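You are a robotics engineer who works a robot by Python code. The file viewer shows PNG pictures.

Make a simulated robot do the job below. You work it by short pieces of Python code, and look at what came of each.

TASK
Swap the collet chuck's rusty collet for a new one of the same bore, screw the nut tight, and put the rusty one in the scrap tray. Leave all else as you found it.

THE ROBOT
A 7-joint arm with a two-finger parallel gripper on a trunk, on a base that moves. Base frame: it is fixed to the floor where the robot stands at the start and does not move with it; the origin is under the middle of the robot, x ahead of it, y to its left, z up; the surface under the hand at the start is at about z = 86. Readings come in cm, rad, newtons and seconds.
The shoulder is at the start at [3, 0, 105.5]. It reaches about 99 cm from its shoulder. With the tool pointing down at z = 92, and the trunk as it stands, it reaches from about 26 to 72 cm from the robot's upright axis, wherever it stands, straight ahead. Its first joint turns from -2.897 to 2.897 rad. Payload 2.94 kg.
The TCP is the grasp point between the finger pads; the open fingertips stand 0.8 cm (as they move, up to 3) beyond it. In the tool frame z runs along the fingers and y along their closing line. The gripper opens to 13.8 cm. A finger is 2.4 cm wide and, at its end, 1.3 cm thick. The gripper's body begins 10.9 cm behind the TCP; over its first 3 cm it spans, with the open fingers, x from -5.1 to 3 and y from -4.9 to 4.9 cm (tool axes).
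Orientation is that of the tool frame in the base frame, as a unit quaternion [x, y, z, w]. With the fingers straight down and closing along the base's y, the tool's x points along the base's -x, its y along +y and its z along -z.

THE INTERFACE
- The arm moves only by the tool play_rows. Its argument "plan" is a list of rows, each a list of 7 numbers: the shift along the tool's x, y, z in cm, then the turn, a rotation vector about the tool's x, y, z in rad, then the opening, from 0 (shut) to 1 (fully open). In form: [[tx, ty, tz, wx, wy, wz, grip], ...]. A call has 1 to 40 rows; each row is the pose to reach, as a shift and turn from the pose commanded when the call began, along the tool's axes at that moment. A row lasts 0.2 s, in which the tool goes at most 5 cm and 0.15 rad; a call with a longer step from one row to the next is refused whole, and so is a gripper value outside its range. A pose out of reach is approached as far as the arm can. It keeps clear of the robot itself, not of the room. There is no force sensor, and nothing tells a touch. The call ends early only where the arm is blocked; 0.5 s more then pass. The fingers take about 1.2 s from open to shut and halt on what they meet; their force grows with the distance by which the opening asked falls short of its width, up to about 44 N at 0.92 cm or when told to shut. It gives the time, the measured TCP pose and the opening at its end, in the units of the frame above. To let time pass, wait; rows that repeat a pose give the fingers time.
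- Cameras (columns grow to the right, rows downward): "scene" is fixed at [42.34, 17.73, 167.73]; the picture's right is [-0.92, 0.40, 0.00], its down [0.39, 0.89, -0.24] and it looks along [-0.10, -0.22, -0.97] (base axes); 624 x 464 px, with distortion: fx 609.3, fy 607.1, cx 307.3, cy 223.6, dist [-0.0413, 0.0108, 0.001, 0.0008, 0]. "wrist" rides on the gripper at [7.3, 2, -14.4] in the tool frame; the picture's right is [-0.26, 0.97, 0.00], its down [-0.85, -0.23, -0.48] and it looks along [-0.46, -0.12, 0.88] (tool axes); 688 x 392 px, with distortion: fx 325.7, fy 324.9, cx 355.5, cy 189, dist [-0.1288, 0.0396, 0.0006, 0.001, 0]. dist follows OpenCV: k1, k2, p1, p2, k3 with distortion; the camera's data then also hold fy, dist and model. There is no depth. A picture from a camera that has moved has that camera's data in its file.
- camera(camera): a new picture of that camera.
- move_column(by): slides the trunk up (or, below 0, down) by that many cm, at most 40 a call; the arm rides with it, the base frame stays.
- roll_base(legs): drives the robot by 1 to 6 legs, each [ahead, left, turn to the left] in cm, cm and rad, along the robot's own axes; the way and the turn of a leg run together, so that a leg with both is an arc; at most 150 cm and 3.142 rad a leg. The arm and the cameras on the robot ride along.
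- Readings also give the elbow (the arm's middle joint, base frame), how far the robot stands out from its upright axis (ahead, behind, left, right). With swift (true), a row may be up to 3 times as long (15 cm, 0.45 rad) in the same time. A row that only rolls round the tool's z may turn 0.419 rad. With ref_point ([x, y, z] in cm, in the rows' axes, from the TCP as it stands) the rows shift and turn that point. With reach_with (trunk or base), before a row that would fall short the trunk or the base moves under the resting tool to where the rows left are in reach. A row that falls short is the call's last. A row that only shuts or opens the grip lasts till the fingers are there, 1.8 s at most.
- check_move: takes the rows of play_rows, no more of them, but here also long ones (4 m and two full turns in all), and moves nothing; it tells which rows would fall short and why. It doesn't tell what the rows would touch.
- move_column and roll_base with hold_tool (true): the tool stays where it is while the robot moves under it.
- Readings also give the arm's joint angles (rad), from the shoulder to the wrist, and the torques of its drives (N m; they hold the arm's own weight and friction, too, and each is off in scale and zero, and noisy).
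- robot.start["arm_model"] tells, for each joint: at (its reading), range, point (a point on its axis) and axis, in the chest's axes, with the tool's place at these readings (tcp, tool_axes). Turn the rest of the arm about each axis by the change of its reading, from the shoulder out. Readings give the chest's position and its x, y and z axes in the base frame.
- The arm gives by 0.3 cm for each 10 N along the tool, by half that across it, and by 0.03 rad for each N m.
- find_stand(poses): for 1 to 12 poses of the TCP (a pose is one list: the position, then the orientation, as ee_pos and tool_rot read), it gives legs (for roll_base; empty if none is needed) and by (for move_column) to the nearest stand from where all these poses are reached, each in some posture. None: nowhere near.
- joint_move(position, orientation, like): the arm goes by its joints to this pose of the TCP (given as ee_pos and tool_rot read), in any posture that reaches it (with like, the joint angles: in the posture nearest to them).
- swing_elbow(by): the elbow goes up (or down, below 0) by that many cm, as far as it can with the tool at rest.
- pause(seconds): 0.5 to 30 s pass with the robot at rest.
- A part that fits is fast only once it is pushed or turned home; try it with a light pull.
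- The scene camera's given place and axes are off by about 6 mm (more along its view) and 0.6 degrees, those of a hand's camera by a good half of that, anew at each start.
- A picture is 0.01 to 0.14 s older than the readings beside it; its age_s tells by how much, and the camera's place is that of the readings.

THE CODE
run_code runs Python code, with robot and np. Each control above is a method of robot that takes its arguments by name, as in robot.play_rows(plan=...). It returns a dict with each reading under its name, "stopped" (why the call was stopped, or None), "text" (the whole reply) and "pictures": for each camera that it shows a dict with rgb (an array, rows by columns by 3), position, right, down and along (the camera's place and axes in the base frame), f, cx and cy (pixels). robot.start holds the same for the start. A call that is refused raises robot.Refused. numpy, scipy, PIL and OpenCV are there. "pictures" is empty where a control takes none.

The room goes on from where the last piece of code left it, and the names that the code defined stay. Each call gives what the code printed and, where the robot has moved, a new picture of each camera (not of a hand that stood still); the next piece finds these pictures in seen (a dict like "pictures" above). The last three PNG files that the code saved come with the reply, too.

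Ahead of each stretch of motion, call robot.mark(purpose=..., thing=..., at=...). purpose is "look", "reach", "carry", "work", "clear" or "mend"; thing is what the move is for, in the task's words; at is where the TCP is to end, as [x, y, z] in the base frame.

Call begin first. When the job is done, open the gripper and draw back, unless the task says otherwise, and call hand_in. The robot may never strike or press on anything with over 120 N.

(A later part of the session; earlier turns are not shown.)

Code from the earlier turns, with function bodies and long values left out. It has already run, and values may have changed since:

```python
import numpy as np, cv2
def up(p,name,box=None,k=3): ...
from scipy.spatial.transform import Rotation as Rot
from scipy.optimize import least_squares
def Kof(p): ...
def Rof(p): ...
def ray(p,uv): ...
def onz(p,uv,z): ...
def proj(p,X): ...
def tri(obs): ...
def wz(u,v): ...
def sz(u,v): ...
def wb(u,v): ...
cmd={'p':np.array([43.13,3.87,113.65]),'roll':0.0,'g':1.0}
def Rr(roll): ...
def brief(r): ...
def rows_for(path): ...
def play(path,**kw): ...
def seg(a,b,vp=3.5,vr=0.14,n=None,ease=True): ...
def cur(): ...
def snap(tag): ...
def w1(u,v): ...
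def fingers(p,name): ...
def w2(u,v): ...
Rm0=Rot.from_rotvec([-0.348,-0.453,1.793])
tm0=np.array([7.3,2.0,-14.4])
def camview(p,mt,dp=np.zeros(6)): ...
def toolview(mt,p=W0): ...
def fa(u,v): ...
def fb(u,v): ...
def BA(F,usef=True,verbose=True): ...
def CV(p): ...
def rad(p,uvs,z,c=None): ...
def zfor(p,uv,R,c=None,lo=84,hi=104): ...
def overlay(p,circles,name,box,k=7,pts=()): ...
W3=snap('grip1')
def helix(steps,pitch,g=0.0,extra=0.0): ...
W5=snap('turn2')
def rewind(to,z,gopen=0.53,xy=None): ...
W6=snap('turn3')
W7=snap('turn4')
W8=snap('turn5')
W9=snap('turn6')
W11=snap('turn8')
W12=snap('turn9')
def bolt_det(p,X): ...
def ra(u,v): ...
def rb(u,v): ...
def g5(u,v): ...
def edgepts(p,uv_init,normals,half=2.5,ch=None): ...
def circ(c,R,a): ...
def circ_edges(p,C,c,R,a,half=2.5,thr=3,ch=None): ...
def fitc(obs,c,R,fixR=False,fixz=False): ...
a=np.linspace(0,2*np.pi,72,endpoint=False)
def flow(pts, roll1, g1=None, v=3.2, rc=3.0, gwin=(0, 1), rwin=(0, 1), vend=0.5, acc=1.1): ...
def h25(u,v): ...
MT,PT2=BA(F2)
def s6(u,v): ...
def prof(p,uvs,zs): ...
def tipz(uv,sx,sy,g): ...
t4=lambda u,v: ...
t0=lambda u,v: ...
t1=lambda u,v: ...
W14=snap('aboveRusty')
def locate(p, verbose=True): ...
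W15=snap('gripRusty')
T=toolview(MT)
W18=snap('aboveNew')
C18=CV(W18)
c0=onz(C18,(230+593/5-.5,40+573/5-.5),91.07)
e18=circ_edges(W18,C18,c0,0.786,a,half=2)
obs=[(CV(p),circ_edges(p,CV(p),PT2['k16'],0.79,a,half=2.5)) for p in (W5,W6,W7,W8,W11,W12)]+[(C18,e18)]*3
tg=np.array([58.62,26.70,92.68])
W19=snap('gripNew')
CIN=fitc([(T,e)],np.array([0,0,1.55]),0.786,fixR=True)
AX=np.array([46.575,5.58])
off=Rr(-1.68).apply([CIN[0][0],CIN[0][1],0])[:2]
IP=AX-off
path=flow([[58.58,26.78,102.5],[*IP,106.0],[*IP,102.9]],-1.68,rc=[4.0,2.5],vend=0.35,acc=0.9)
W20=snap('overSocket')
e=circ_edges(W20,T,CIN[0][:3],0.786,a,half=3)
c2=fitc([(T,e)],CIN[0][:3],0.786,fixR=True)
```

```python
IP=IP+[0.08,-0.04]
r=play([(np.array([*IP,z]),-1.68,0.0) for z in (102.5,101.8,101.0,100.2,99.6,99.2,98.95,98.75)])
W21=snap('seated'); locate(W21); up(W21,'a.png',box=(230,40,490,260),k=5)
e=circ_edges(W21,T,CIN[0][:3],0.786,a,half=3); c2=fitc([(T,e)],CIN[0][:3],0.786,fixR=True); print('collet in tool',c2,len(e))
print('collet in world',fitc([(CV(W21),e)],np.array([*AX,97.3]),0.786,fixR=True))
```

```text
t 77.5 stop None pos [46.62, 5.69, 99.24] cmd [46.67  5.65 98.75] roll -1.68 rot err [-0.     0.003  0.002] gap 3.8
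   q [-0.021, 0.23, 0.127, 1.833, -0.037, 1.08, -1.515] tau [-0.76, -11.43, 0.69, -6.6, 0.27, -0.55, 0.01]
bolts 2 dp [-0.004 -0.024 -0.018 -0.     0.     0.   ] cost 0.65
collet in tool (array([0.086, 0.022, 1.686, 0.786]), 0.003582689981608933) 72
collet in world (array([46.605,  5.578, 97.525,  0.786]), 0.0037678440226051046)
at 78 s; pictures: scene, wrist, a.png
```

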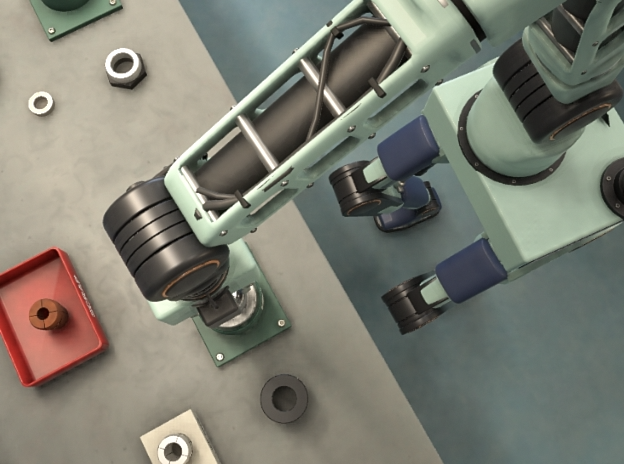

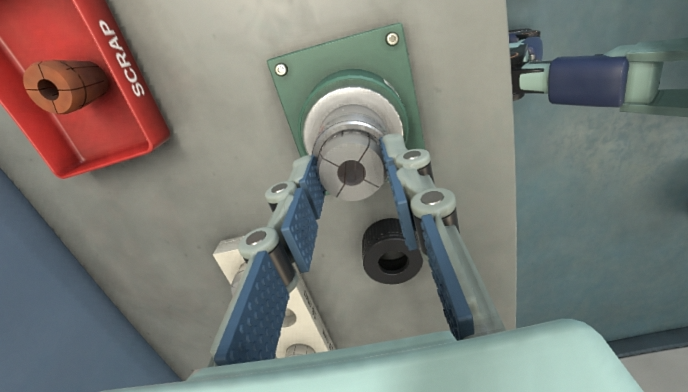

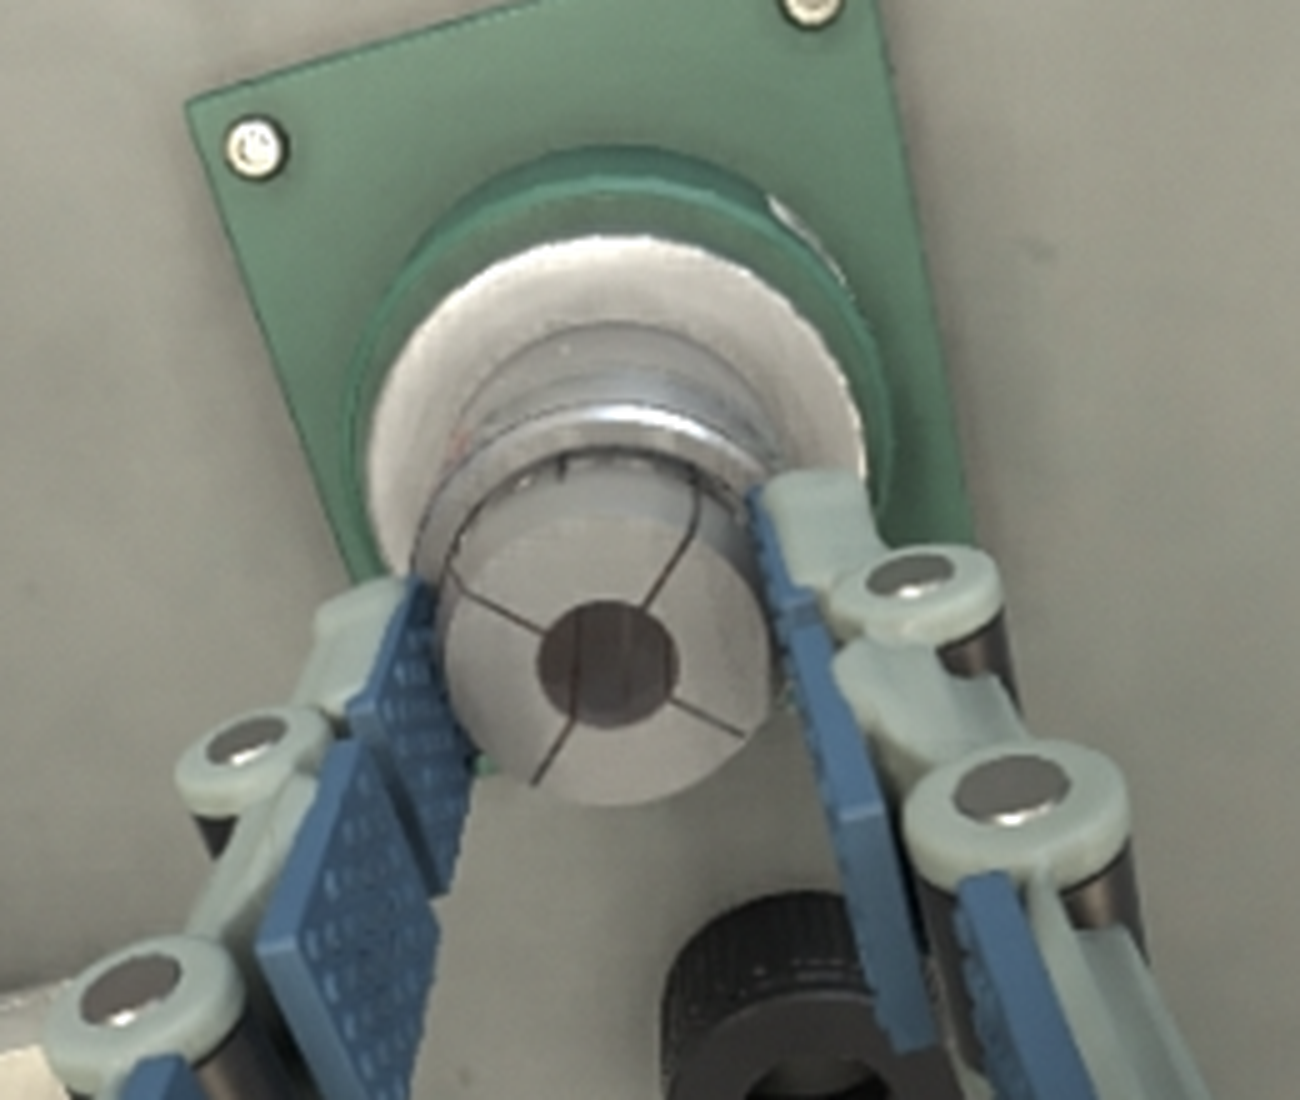

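```python
def nominal_ee(p):
    R=Rot.from_matrix(Rof(p))*Rm0.inv(); return np.array(p['position'])-R.apply(tm0),R
for p in (W15,W19,W20,W21): print(p['tag'],p['ee'],nominal_ee(p)[0]-p['ee'])
pw=robot.camera(camera='wrist')['pictures']['wrist']; print(nominal_ee(pw)[0])
pw=dict(pw,ee=W21['ee'],quat=W21['quat'],dp=W21['dp'])
for k in('b_fr','b_nr'): print(bolt_det(pw,PT2[k])[0],bolt_det(W21,PT2[k])[0])
# nose rim in the tool frame, old vs new
for p in (W15,W21,pw):
    aa=np.linspace(-1.0,1.5,40)
    e=circ_edges(p,T,[0.1,0.02,7.2],3.58,aa,half=4,thr=8); print('flange in tool',fitc([(T,e)],np.array([0.1,0.02,7.2]),3.58,fixR=True))
up(W15,'a.png',box=(290,90,410,210),k=9); up(pw,'b.png',box=(290,90,410,210),k=9)
obs=[(CV(p),circ_edges(p,CV(p),[44.95,19.45,89.7],2.887,a,half=3,thr=8)) for p in (W14,W15)]
print('nut',fitc(obs,np.array([44.95,19.45,89.7]),2.887,fixR=True))
overlay(W15,[(44.95,19.45,89.7,2.887),(44.95,19.45,85.95,2.9)],'c.png',(455,105,565,210),k=9)
```

```text
gripRusty [46.63  5.72 98.91] [-0.026  0.04   0.251]
gripNew [58.56 26.87 92.85] [-0.104 -0.029  0.159]
overSocket [ 46.42   5.68 102.99] [0.072 0.071 0.112]
seated [46.62  5.69 99.24] [-0.024  0.031  0.009]
[46.596  5.721 99.249]
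(np.float64(280.20830838323354), np.float64(69.19318862275449)) (np.float64(280.20947294140547), np.float64(69.18976299396535))
(np.float64(391.8666586496414), np.float64(38.31153795697044)) (np.float64(391.8715193177863), np.float64(38.31269578837452))
flange in tool (array([ 0.161, -0.029,  7.441,  3.58 ]), 0.010143269650619846)
flange in tool (array([0.025, 0.056, 7.814, 3.58 ]), 0.0055895949756707974)
flange in tool (array([0.025, 0.057, 7.79 , 3.58 ]), 0.0061448367873806475)
nut (array([44.853, 19.316, 89.587,  2.887]), 0.027907322988597105)
at 78 s; pictures: a.png, b.png, c.png
```

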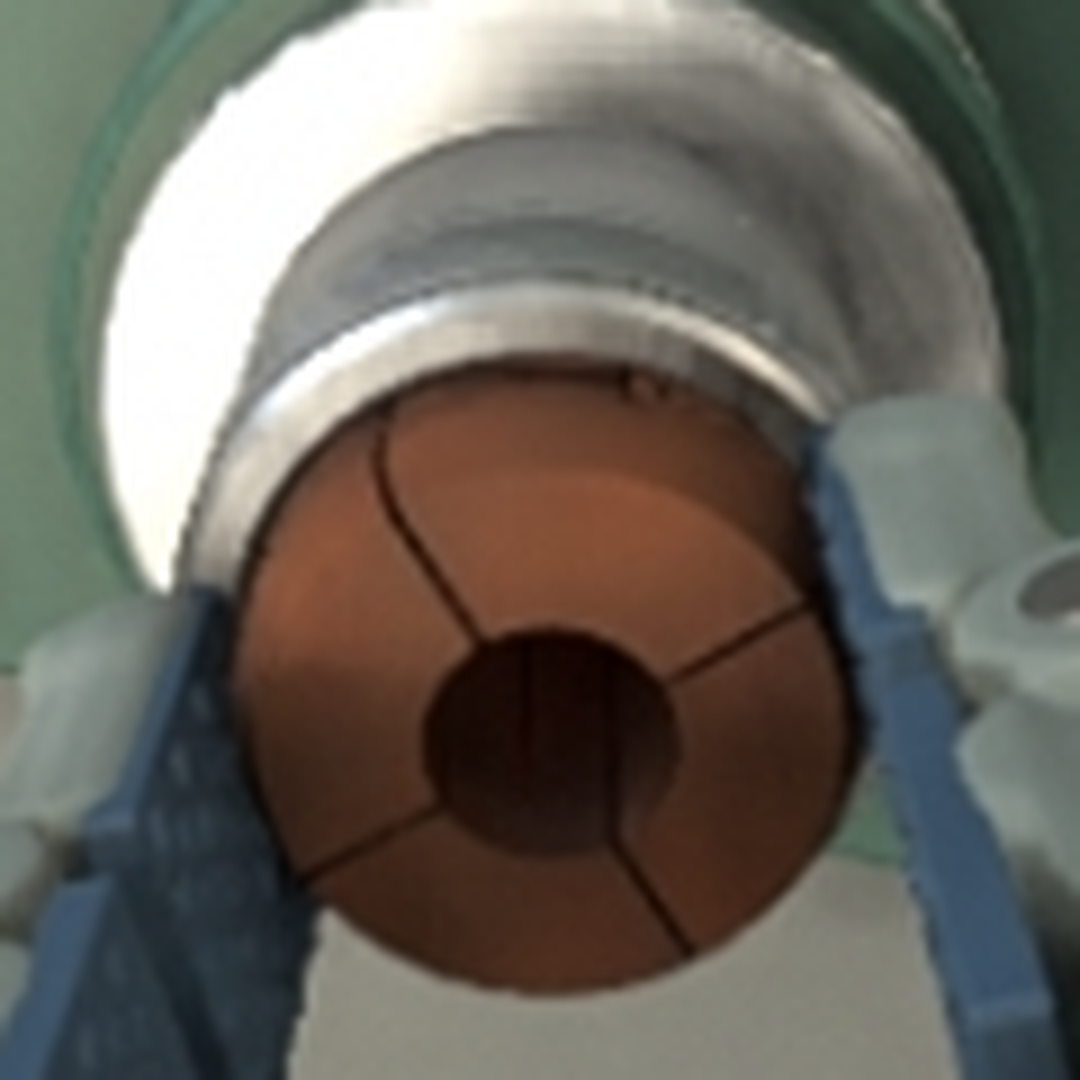

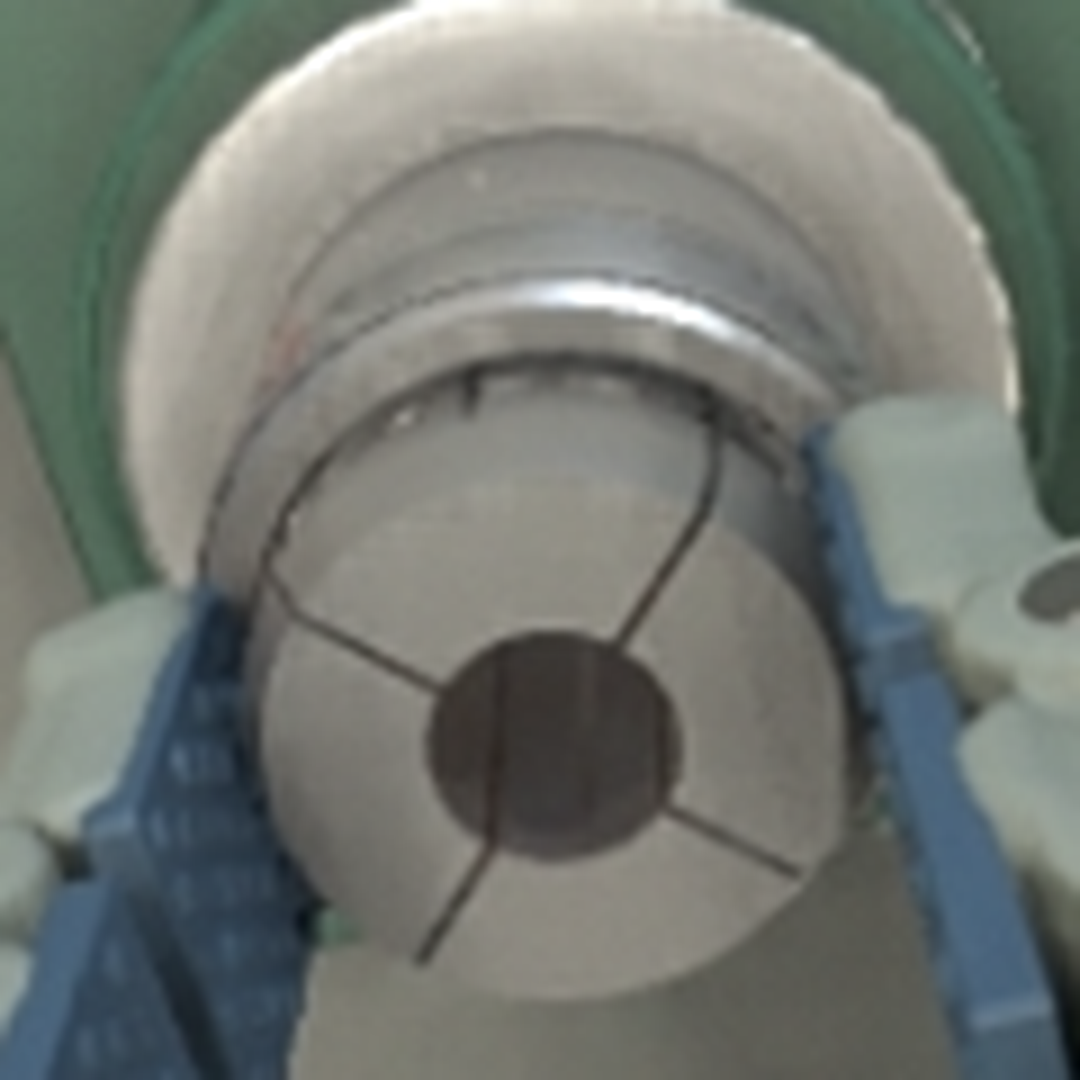

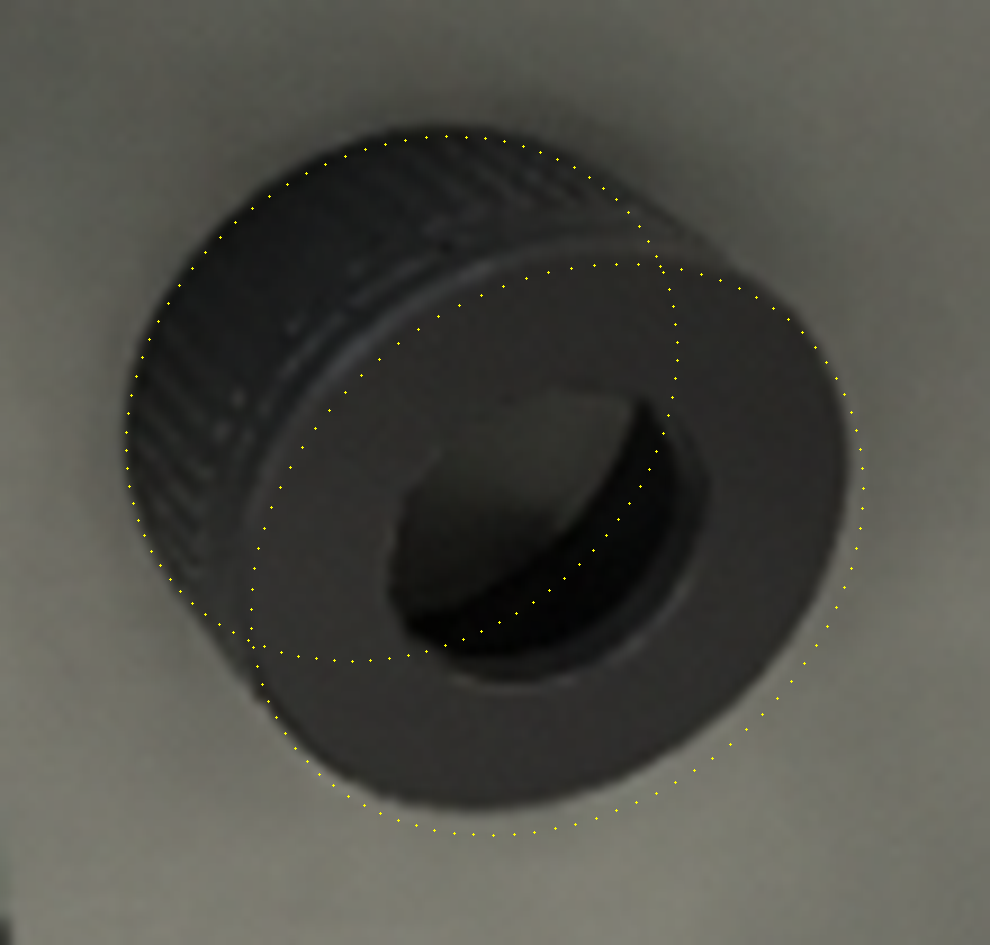

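```python
robot.mark(purpose='clear',thing='new 16 mm collet',at=[46.6,5.65,103])
p,ro,_=cur(); p[2]=99.05
path=[(p,ro,0.0),(p,ro,0.42)]
keep=cur(); cmd.update(p=p,g=0.42)
NP2=np.array([44.92,19.4])
path+=flow([[p[0],p[1],103.8],[*NP2,102.5],[*NP2,89.35]],-3.0,g1=0.58,rc=[2.2,5.0],gwin=(0.2,0.6),rwin=(0.12,0.8),vend=0.4)
path+=[(np.array([*NP2,89.35]),-3.0,0.58),(np.array([*NP2,89.35]),-3.0,0.0)]
cmd.update(p=keep[0],g=keep[2])
for q in path: print(q[0],round(q[1],2),end=' ')
robot.mark(purpose='reach',thing='collet nut',at=[44.92,19.4,89.35])
r=play(path)
W22=snap('gripNut'); up(W22,'a.png',k=2.5)
e=circ_edges(W22,T,[0,0,-0.2],2.88,a,half=3,thr=6); print(fitc([(T,e)],np.array([0,0,-0.2]),2.88,fixR=True),fitc([(T,e)],np.array([0,0,-0.16]),2.88,fixz=True))
up(seen['scene'],'b.png',box=(180,255,280,345),k=10)
```

```text
[46.67   5.647 99.05 ] -1.68 [46.67   5.647 99.05 ] -1.68 [46.67   5.647 99.403] -1.68 [ 46.67    5.647 100.726] -1.72 [ 46.627   5.986 102.955] -1.86 [ 46.298   8.574 103.523] -2.0 [ 45.943  11.362 103.26 ] -2.14 [ 45.588  14.15  102.996] -2.28 [ 45.244  16.857 102.34 ] -2.42 [ 44.995  18.814 100.396] -2.56 [44.921 19.394 97.659] -2.69 [44.92  19.4   94.837] -2.83 [44.92  19.4   92.446] -2.97 [44.92  19.4   90.735] -3.0 [44.92  19.4   89.703] -3.0 [44.92 19.4  89.35] -3.0 [44.92 19.4  89.35] -3.0 [44.92 19.4  89.35] -3.0 t 82.3 stop None pos [44.76, 19.46, 89.34] cmd [44.92 19.4  89.35] roll -3.0 rot err [ 0.004 -0.     0.001] gap 5.78
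   q [-0.115, 0.438, 0.389, 1.88, -0.209, 0.864, -2.393] tau [-0.94, -12.91, 1.41, -6.94, 0.02, 0.02, 0.01]
(array([ 0.012, -0.014,  0.002,  2.88 ]), 0.011691090371724) (array([ 0.095,  0.012, -0.16 ,  2.848]), 0.01142387575702175)
at 82 s; pictures: scene, wrist, a.png, b.png
```

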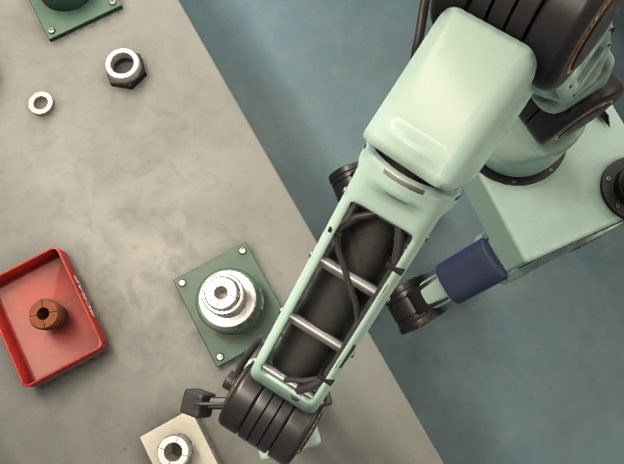

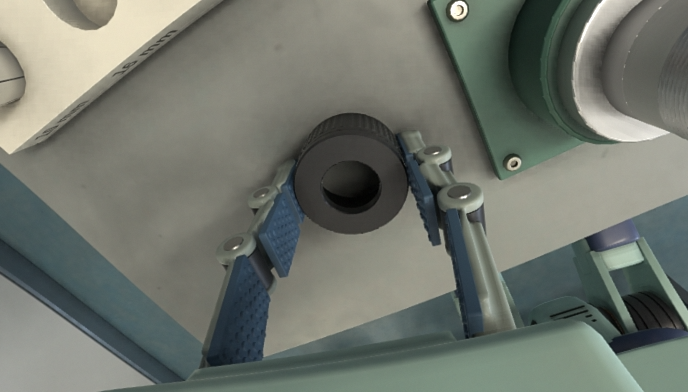

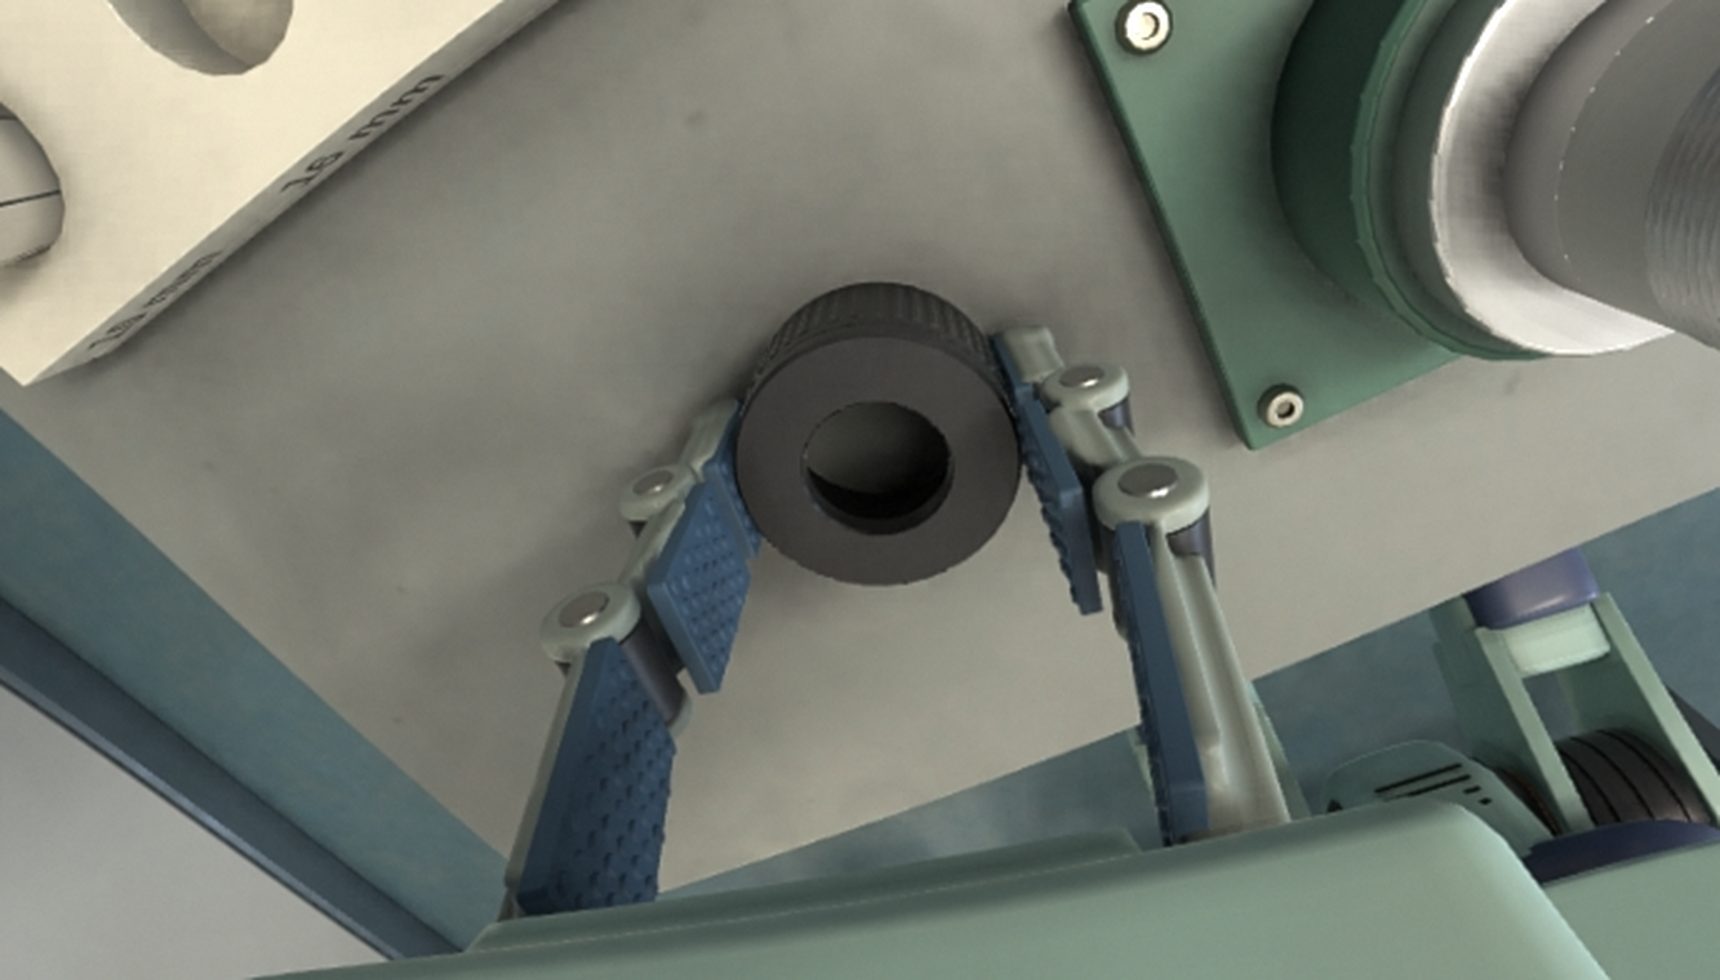

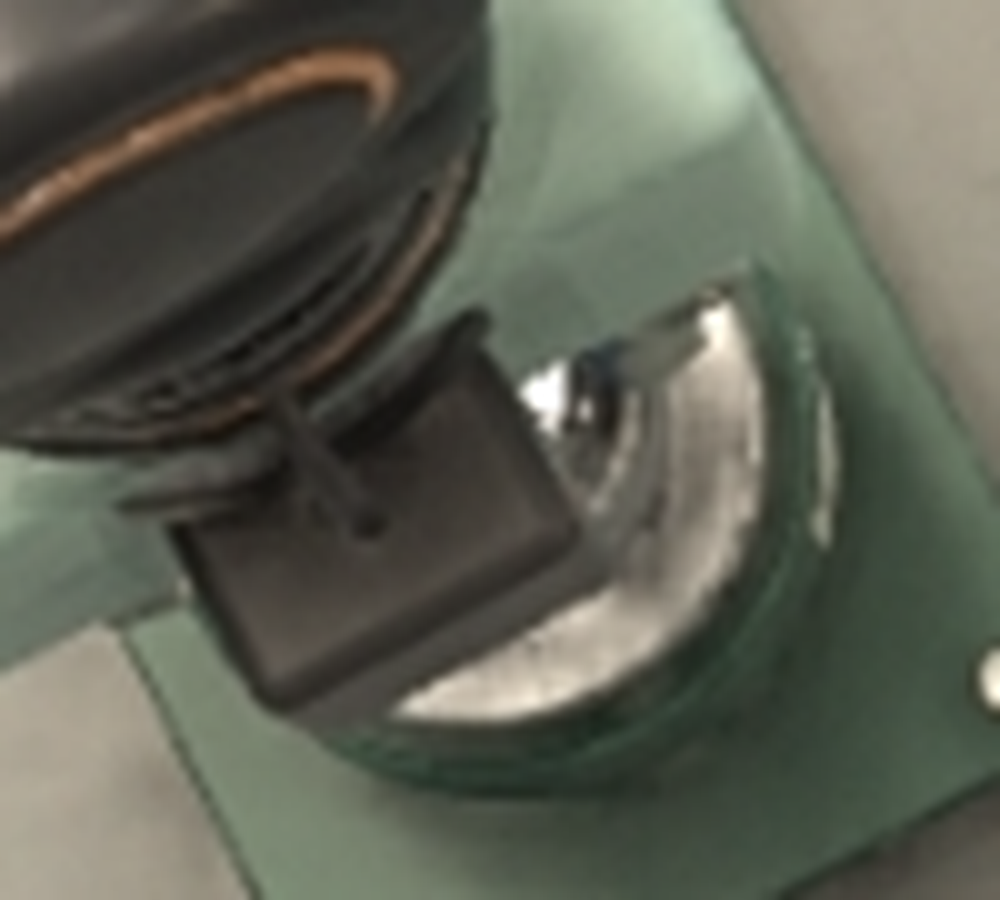

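```python
Snew=seen['scene']; up(Snew,'b.png',box=(180,255,280,345),k=10)
NIN=np.array([0.09,0.01,0])
NPc=AX-Rr(-3.0).apply(NIN)[:2]; print(NPc)
robot.mark(purpose='carry',thing='collet nut',at=[float(NPc[0]),float(NPc[1]),98.3])
path=flow([[44.92,19.4,104.3],[*NPc,104.3],[*NPc,101.5]],-3.0,rc=[5.0,2.3],vend=0.35,acc=1.0)
for q in path: print(q[0],end=' ')
r=play(path)
W23=snap('nutOver'); locate(W23); up(W23,'a.png',box=(230,40,490,260),k=5)
print('TCP',W23['ee']+W23['dp'][:3])
```

```text
[46.487  5.603]
[44.92  19.4   89.666] [44.92  19.4   90.884] [44.92  19.4   93.005] [44.92  19.4   95.893] [44.92  19.4   98.781] [ 44.962  19.035 101.628] [ 45.171  17.187 103.738] [ 45.488  14.399 104.3  ] [ 45.814  11.53  104.3  ] [ 46.135   8.705 104.3  ] [ 46.379   6.553 104.009] [ 46.478   5.681 102.758] [ 46.487   5.603 101.816] [ 46.487   5.603 101.5  ] t 85.6 stop None pos [46.58, 5.62, 101.52] cmd [ 46.49   5.6  101.5 ] roll -3.0 rot err [-0.004  0.004 -0.002] gap 5.78
   q [0.166, 0.211, 0.34, 1.798, -0.08, 1.145, -2.8] tau [-1.1, -12.8, 1.3, -8.38, 0.07, -0.23, 0.13]
bolts 4 dp [-0.083  0.016 -0.004  0.001  0.002  0.001] cost 2.86
TCP [ 46.497   5.636 101.516]
at 86 s; pictures: scene, wrist, b.png, a.png
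```

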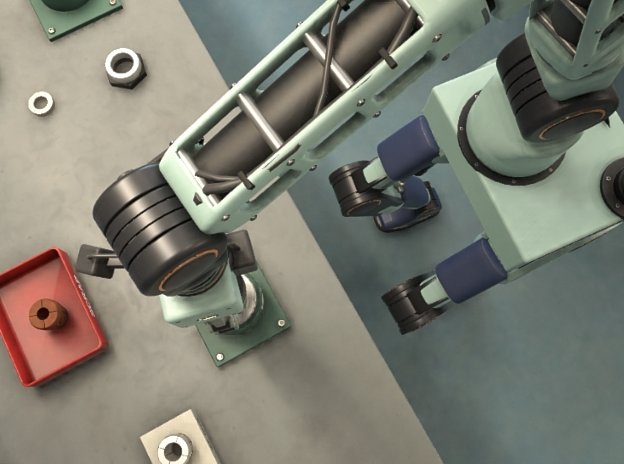

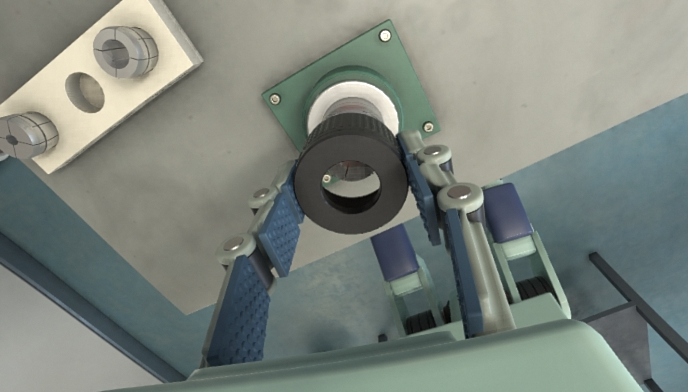

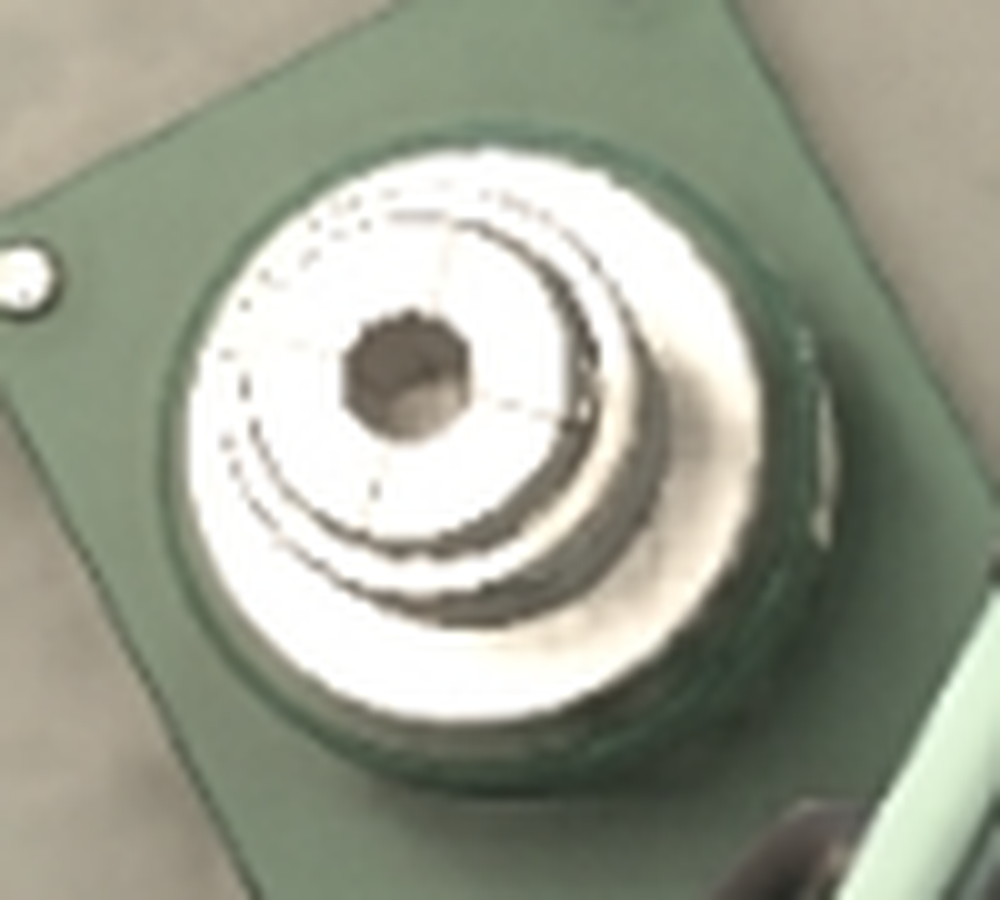

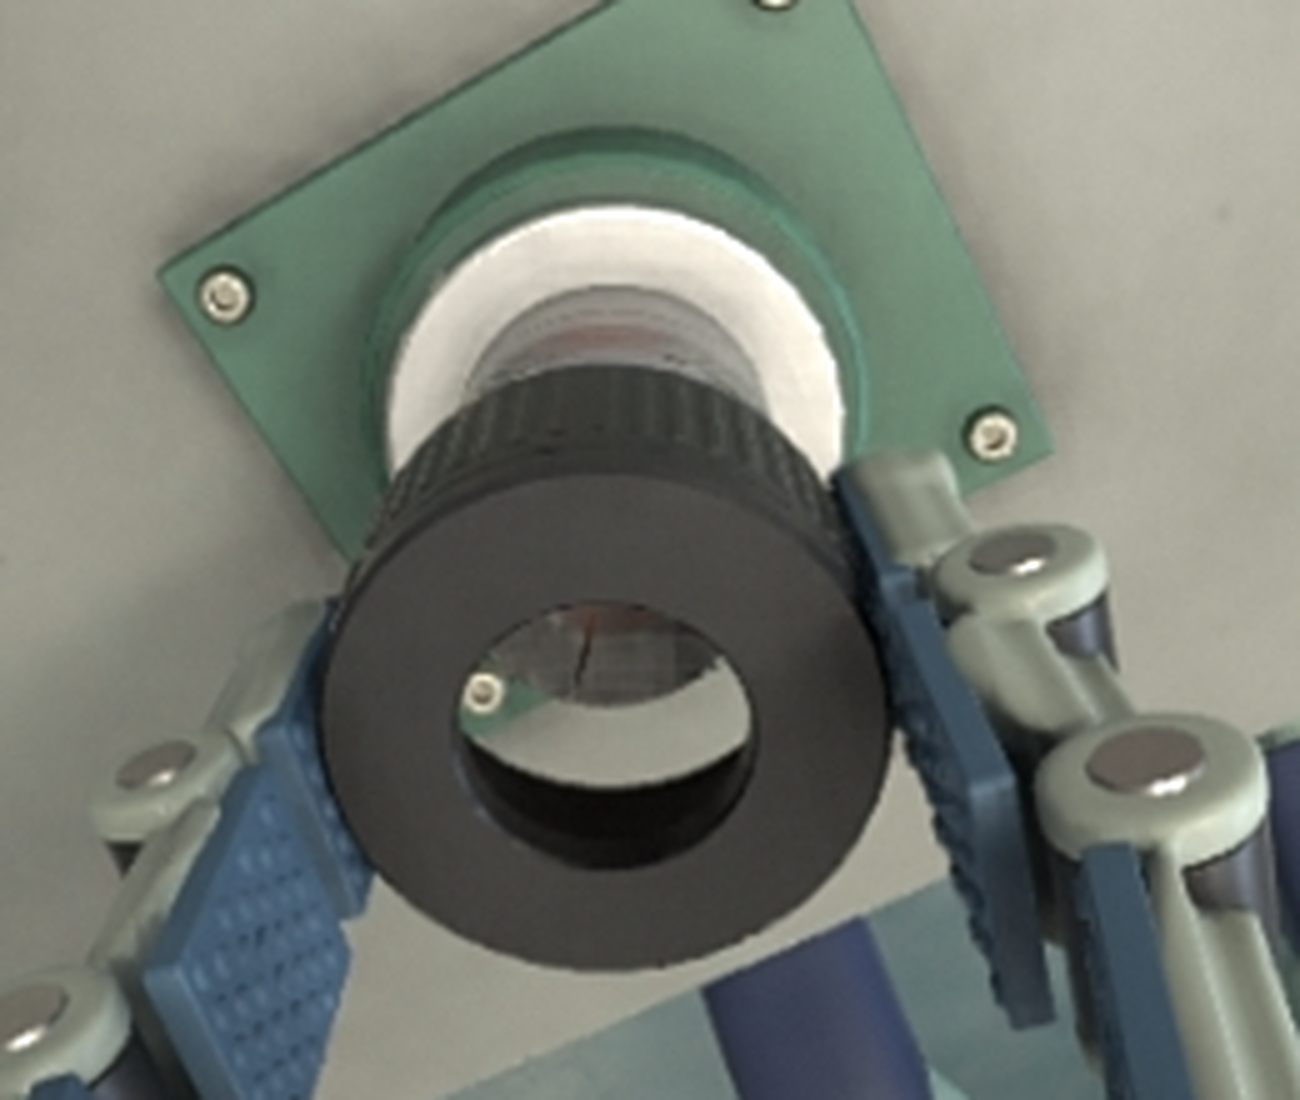

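```python
NPc=np.array([46.48,5.59])
r=play([(np.array([*NPc,z]),-3.0,0.0) for z in (101.1,100.4,99.8,99.3,98.9,98.55,98.25,98.1,98.1)])
W24=snap('nutOn'); locate(W24); up(W24,'a.png',box=(230,90,490,310),k=5)
print('TCP',W24['ee']+W24['dp'][:3])
```

```text
t 87.4 stop None pos [46.47, 5.54, 98.46] cmd [46.48  5.59 98.1 ] roll -3.0 rot err [-0.002  0.006 -0.002] gap 5.74
   q [0.164, 0.241, 0.339, 1.852, -0.094, 1.061, -2.789] tau [-0.65, -10.2, 0.86, -5.73, 0.31, 0.1, 0.0]
bolts 2 dp [-0.014  0.039  0.005  0.001  0.     0.001] cost 0.79
TCP [46.456  5.579 98.465]
at 87 s; pictures: scene, wrist, a.png
```

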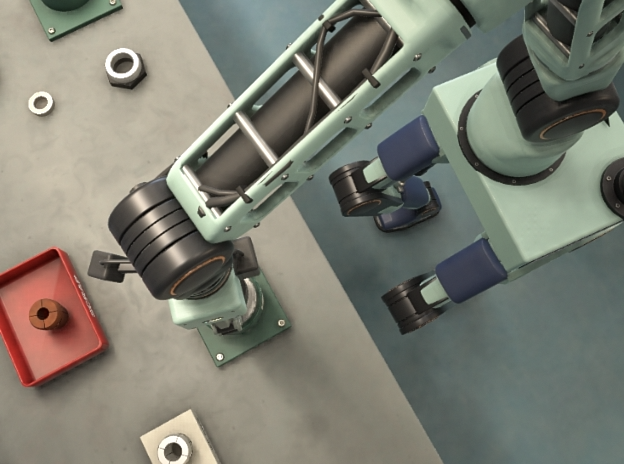

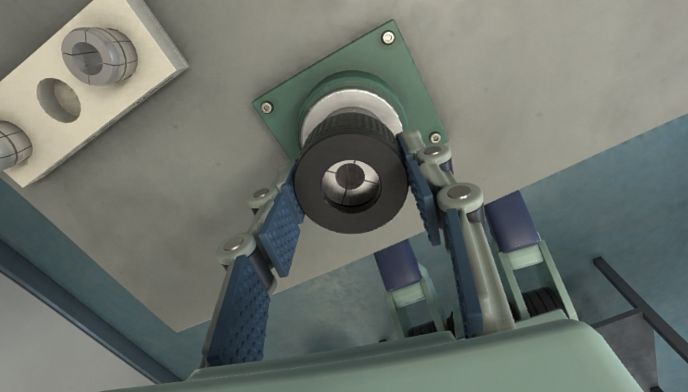

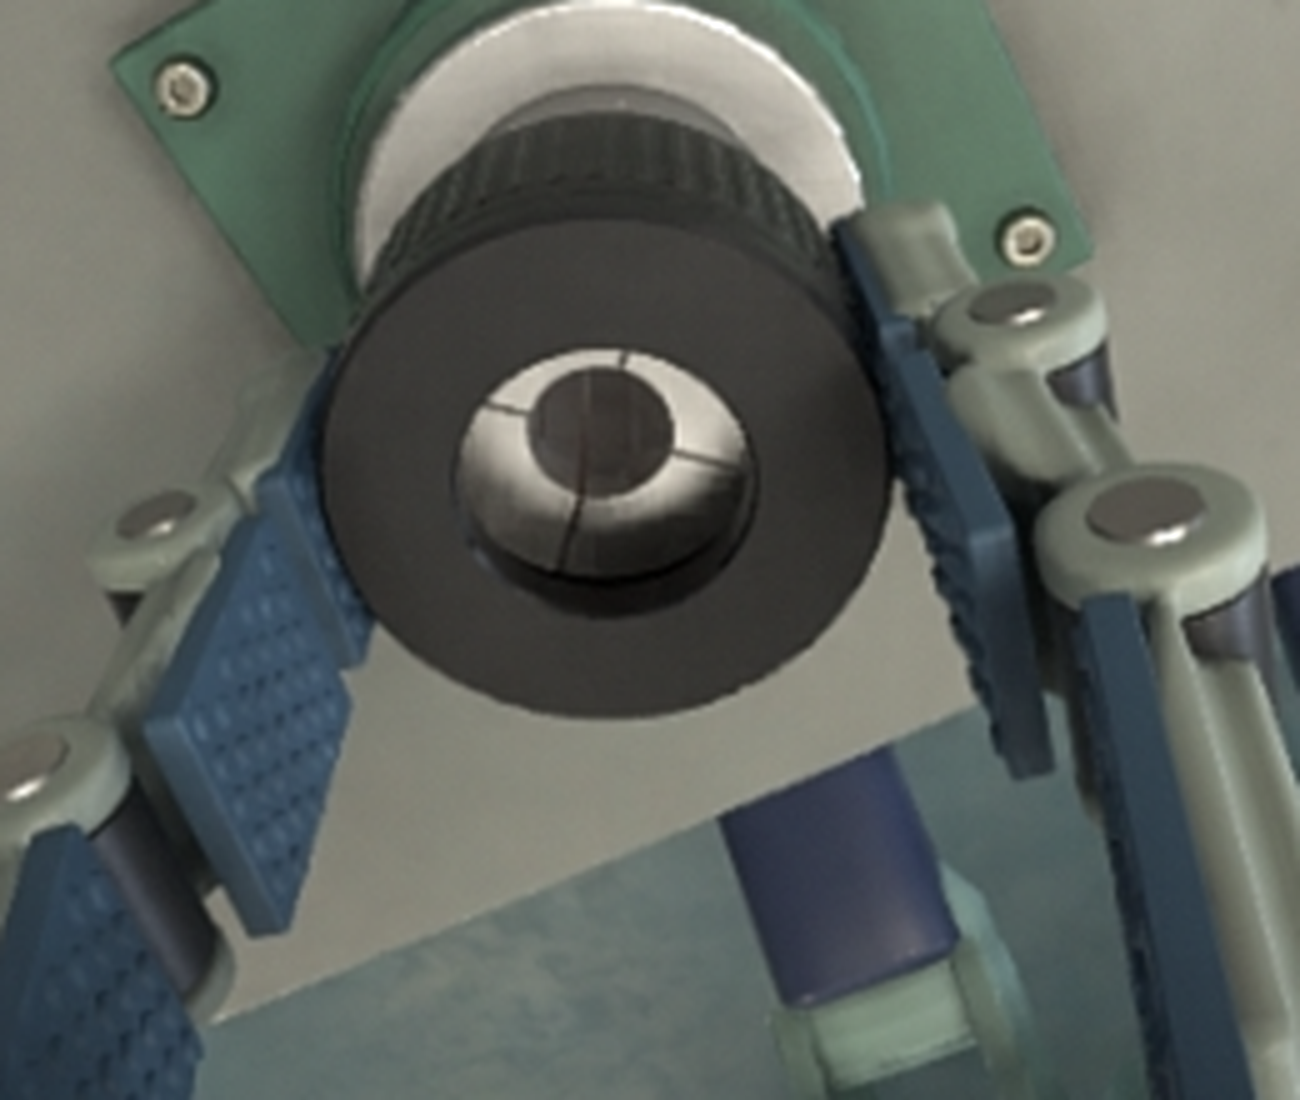

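```python
robot.mark(purpose='work',thing='collet nut (screw on)',at=[46.57,5.58,97.8])
def screw(steps,ecc,press=0.0,pitch=0.15):
    p,ro,_=cur(); out=[]; A=np.cumsum(steps)
    for i,d in enumerate(A):
        xy=AX-Rr(ro+d).apply([ecc[0],ecc[1],0])[:2]
        u=min(1,(i+1)/3); xy=p[:2]+(xy-p[:2])*u
        out.append((np.array([*xy,p[2]-d/(2*np.pi)*pitch-press*u]),ro+float(d),0.0))
    return out
def depth(p):
    # collet bore against the nut's top: how far the nut stands above the collet
    e1=circ_edges(p,T,[0.05,0,-0.2],2.88,a,half=4,thr=6); n=fitc([(T,e1)],np.array([0.05,0,-0.2]),2.88,fixz=True)[0]
    best=None
    for z in (0.5,0.8,1.1):
        e2=circ_edges(p,T,[n[0],n[1],z],0.786,a,half=2,thr=6)
        if len(e2)<25: continue
        o=least_squares(lambda x:np.linalg.norm(onz(T,e2,x[0])[:,:2]-n[:2]-[0,x[1]],axis=1)-0.786,[z,0],loss='soft_l1',f_scale=0.02)
        sc=np.median(abs(o.fun))/len(e2)
        if best is None or sc<best[0]: best=(sc,o.x)
    return n.round(3),None if best is None else (best[1]+[0.2,0]).round(3)
for p in (W3,W5,W7,W9,W11,W24): print(p['tag'],depth(p))
r=play(screw([0.08,0.15,0.22]+[0.29]*18+[0.18],NIN))
W25=snap('screw1'); locate(W25); up(W25,'a.png',box=(230,90,490,310),k=5); print(depth(W25))
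```

```text
grip1 (array([-0.011, -0.005, -0.2  ,  2.874]), array([0.639, 0.015]))
turn2 (array([-0.016,  0.006, -0.2  ,  2.867]), array([ 0.825, -0.002]))
turn4 (array([ 0.118,  0.008, -0.2  ,  2.851]), array([ 0.93 , -0.001]))
turn6 (array([ 0.05 , -0.   , -0.2  ,  2.858]), array([1.056, 0.007]))
turn8 (array([-0.009,  0.009, -0.2  ,  2.855]), array([1.175, 0.002]))
nutOn (array([ 0.155,  0.025, -0.2  ,  2.843]), array([ 1.346, -0.059]))
t 92.3 stop None pos [46.45, 5.56, 98.25] cmd [46.49  5.56 97.96] roll 2.85 rot err [-0.002  0.002 -0.002] gap 5.74
   q [-0.531, 0.257, -0.468, 1.85, 0.129, 1.065, 2.862] tau [-1.6, -9.69, -0.88, -5.16, 0.21, -0.07, 0.18]
bolts 2 dp [-0.006  0.001  0.024  0.    -0.     0.002] cost 1.83
(array([ 0.151,  0.02 , -0.2  ,  2.844]), array([ 1.227, -0.03 ]))
at 92 s; pictures: scene, wrist, a.png
```

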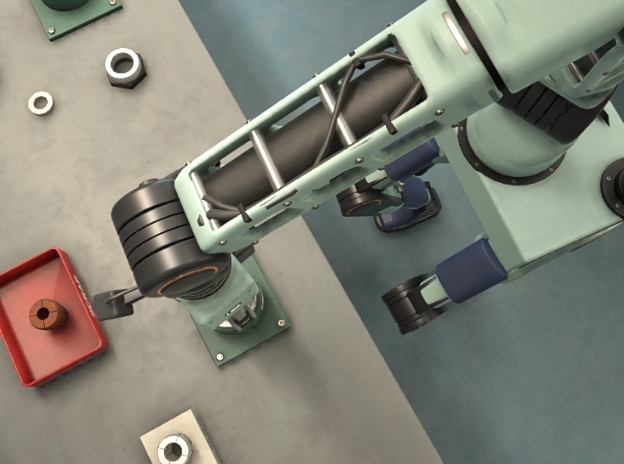

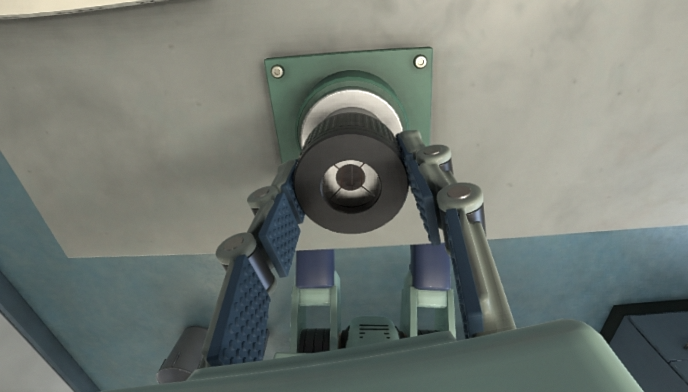

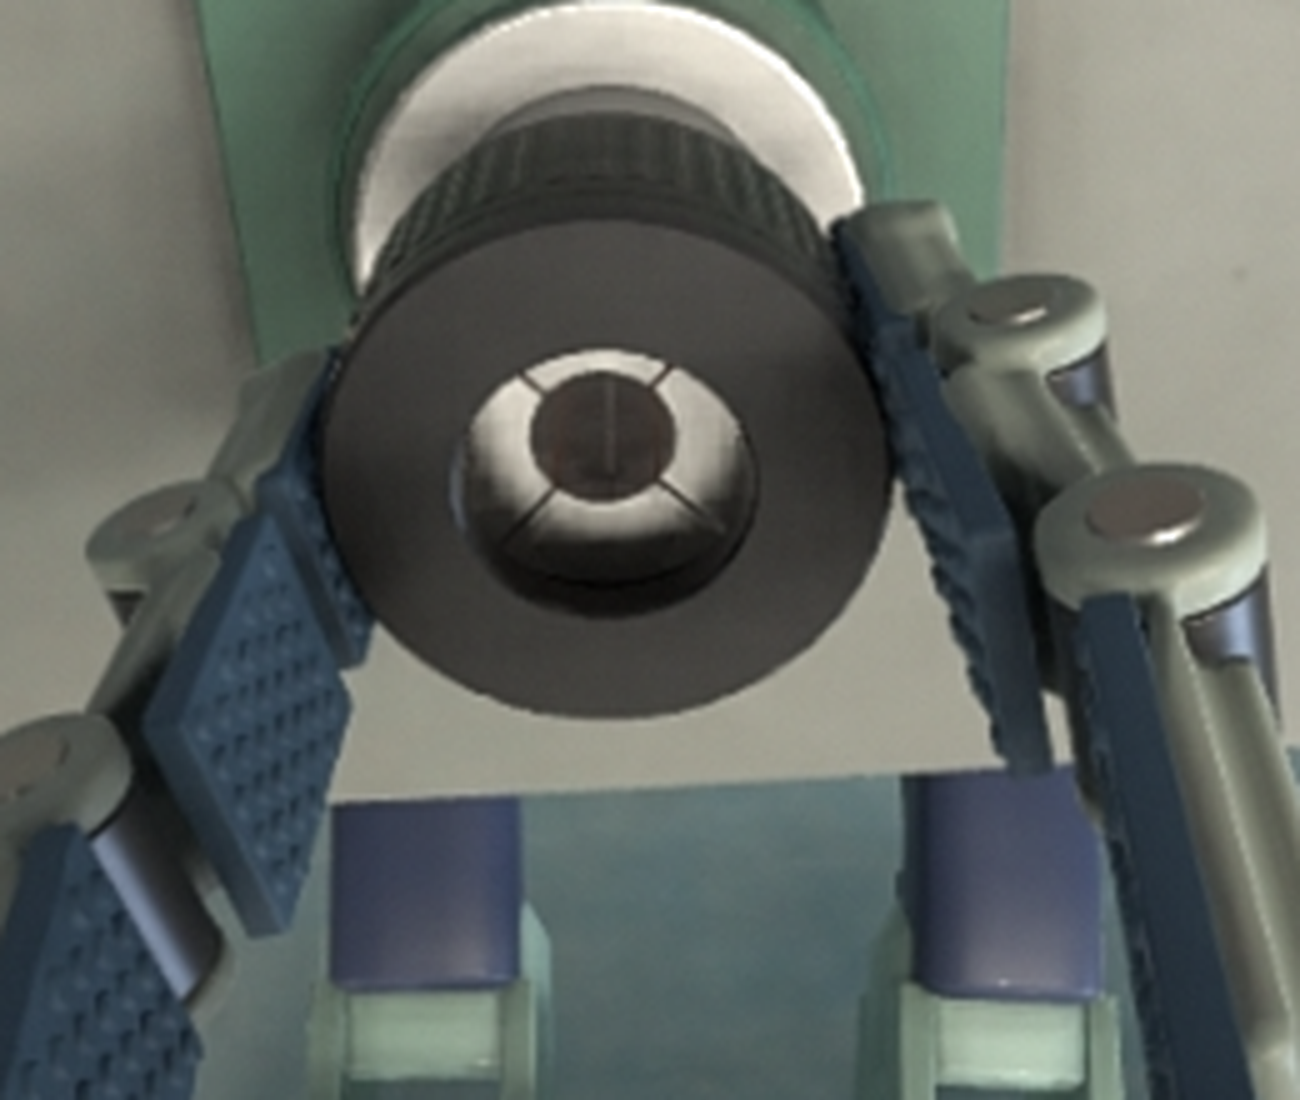

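```python
total=5.85; z=98.2
for i in range(2):
    r=play(rewind(-3.0,z,xy=[46.58,5.57]))
    p=snap('regrip'); n,_=depth(p); ecc=np.clip(n[:2]*0.8,-0.15,0.15); print('ecc',n)
    r=play(screw([0.08,0.15,0.22]+[0.29]*18+[0.18],ecc,press=0.1)); total+=5.85
    p=snap('screw'); print('turns',total/2/np.pi,depth(p))
    z-=0.14
    if abs(r['joint torques'][6])>0.5 or r['stopped']: break
up(p,'a.png',box=(230,90,490,310),k=5)
```

```text
t 97.4 stop None pos [46.45, 5.66, 98.29] cmd [46.58  5.57 98.2 ] roll -3.0 rot err [ 0.002  0.002 -0.004] gap 5.88
   q [0.161, 0.244, 0.333, 1.854, -0.091, 1.056, -2.794] tau [-0.98, -11.41, 0.91, -7.62, 0.1, -0.21, 0.04]
ecc [ 0.14   0.006 -0.2    2.859]
t 102.3 stop None pos [46.51, 5.5, 98.06] cmd [46.47  5.55 97.96] roll 2.85 rot err [-0.001 -0.004  0.007] gap 5.88
   q [-0.539, 0.264, -0.482, 1.852, 0.138, 1.063, 2.862] tau [-2.67, -10.34, -0.04, -6.84, 0.79, -0.29, 0.13]
turns 1.8621128341751754 (array([ 0.134,  0.001, -0.2  ,  2.857]), array([ 1.134, -0.028]))
t 107.4 stop None pos [46.57, 5.58, 98.0] cmd [46.58  5.57 98.06] roll -3.0 rot err [-0.     0.    -0.004] gap 5.87
   q [0.159, 0.25, 0.332, 1.852, -0.093, 1.054, -2.794] tau [-0.73, -11.3, 0.62, -7.53, 0.21, -0.04, 0.0]
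ecc [-0.002  0.01  -0.2    2.859]
t 112.2 stop None pos [46.69, 5.48, 97.92] cmd [46.57  5.59 97.82] roll 2.85 rot err [-0.001  0.004 -0.004] gap 5.87
   q [-0.546, 0.264, -0.489, 1.855, 0.141, 1.052, 2.85] tau [-2.27, -9.92, -0.37, -4.86, 0.44, 0.41, 0.16]
turns 2.793169251262763 (array([ 0.002,  0.01 , -0.2  ,  2.861]), array([ 0.892, -0.028]))
at 112 s; pictures: scene, wrist, a.png
```

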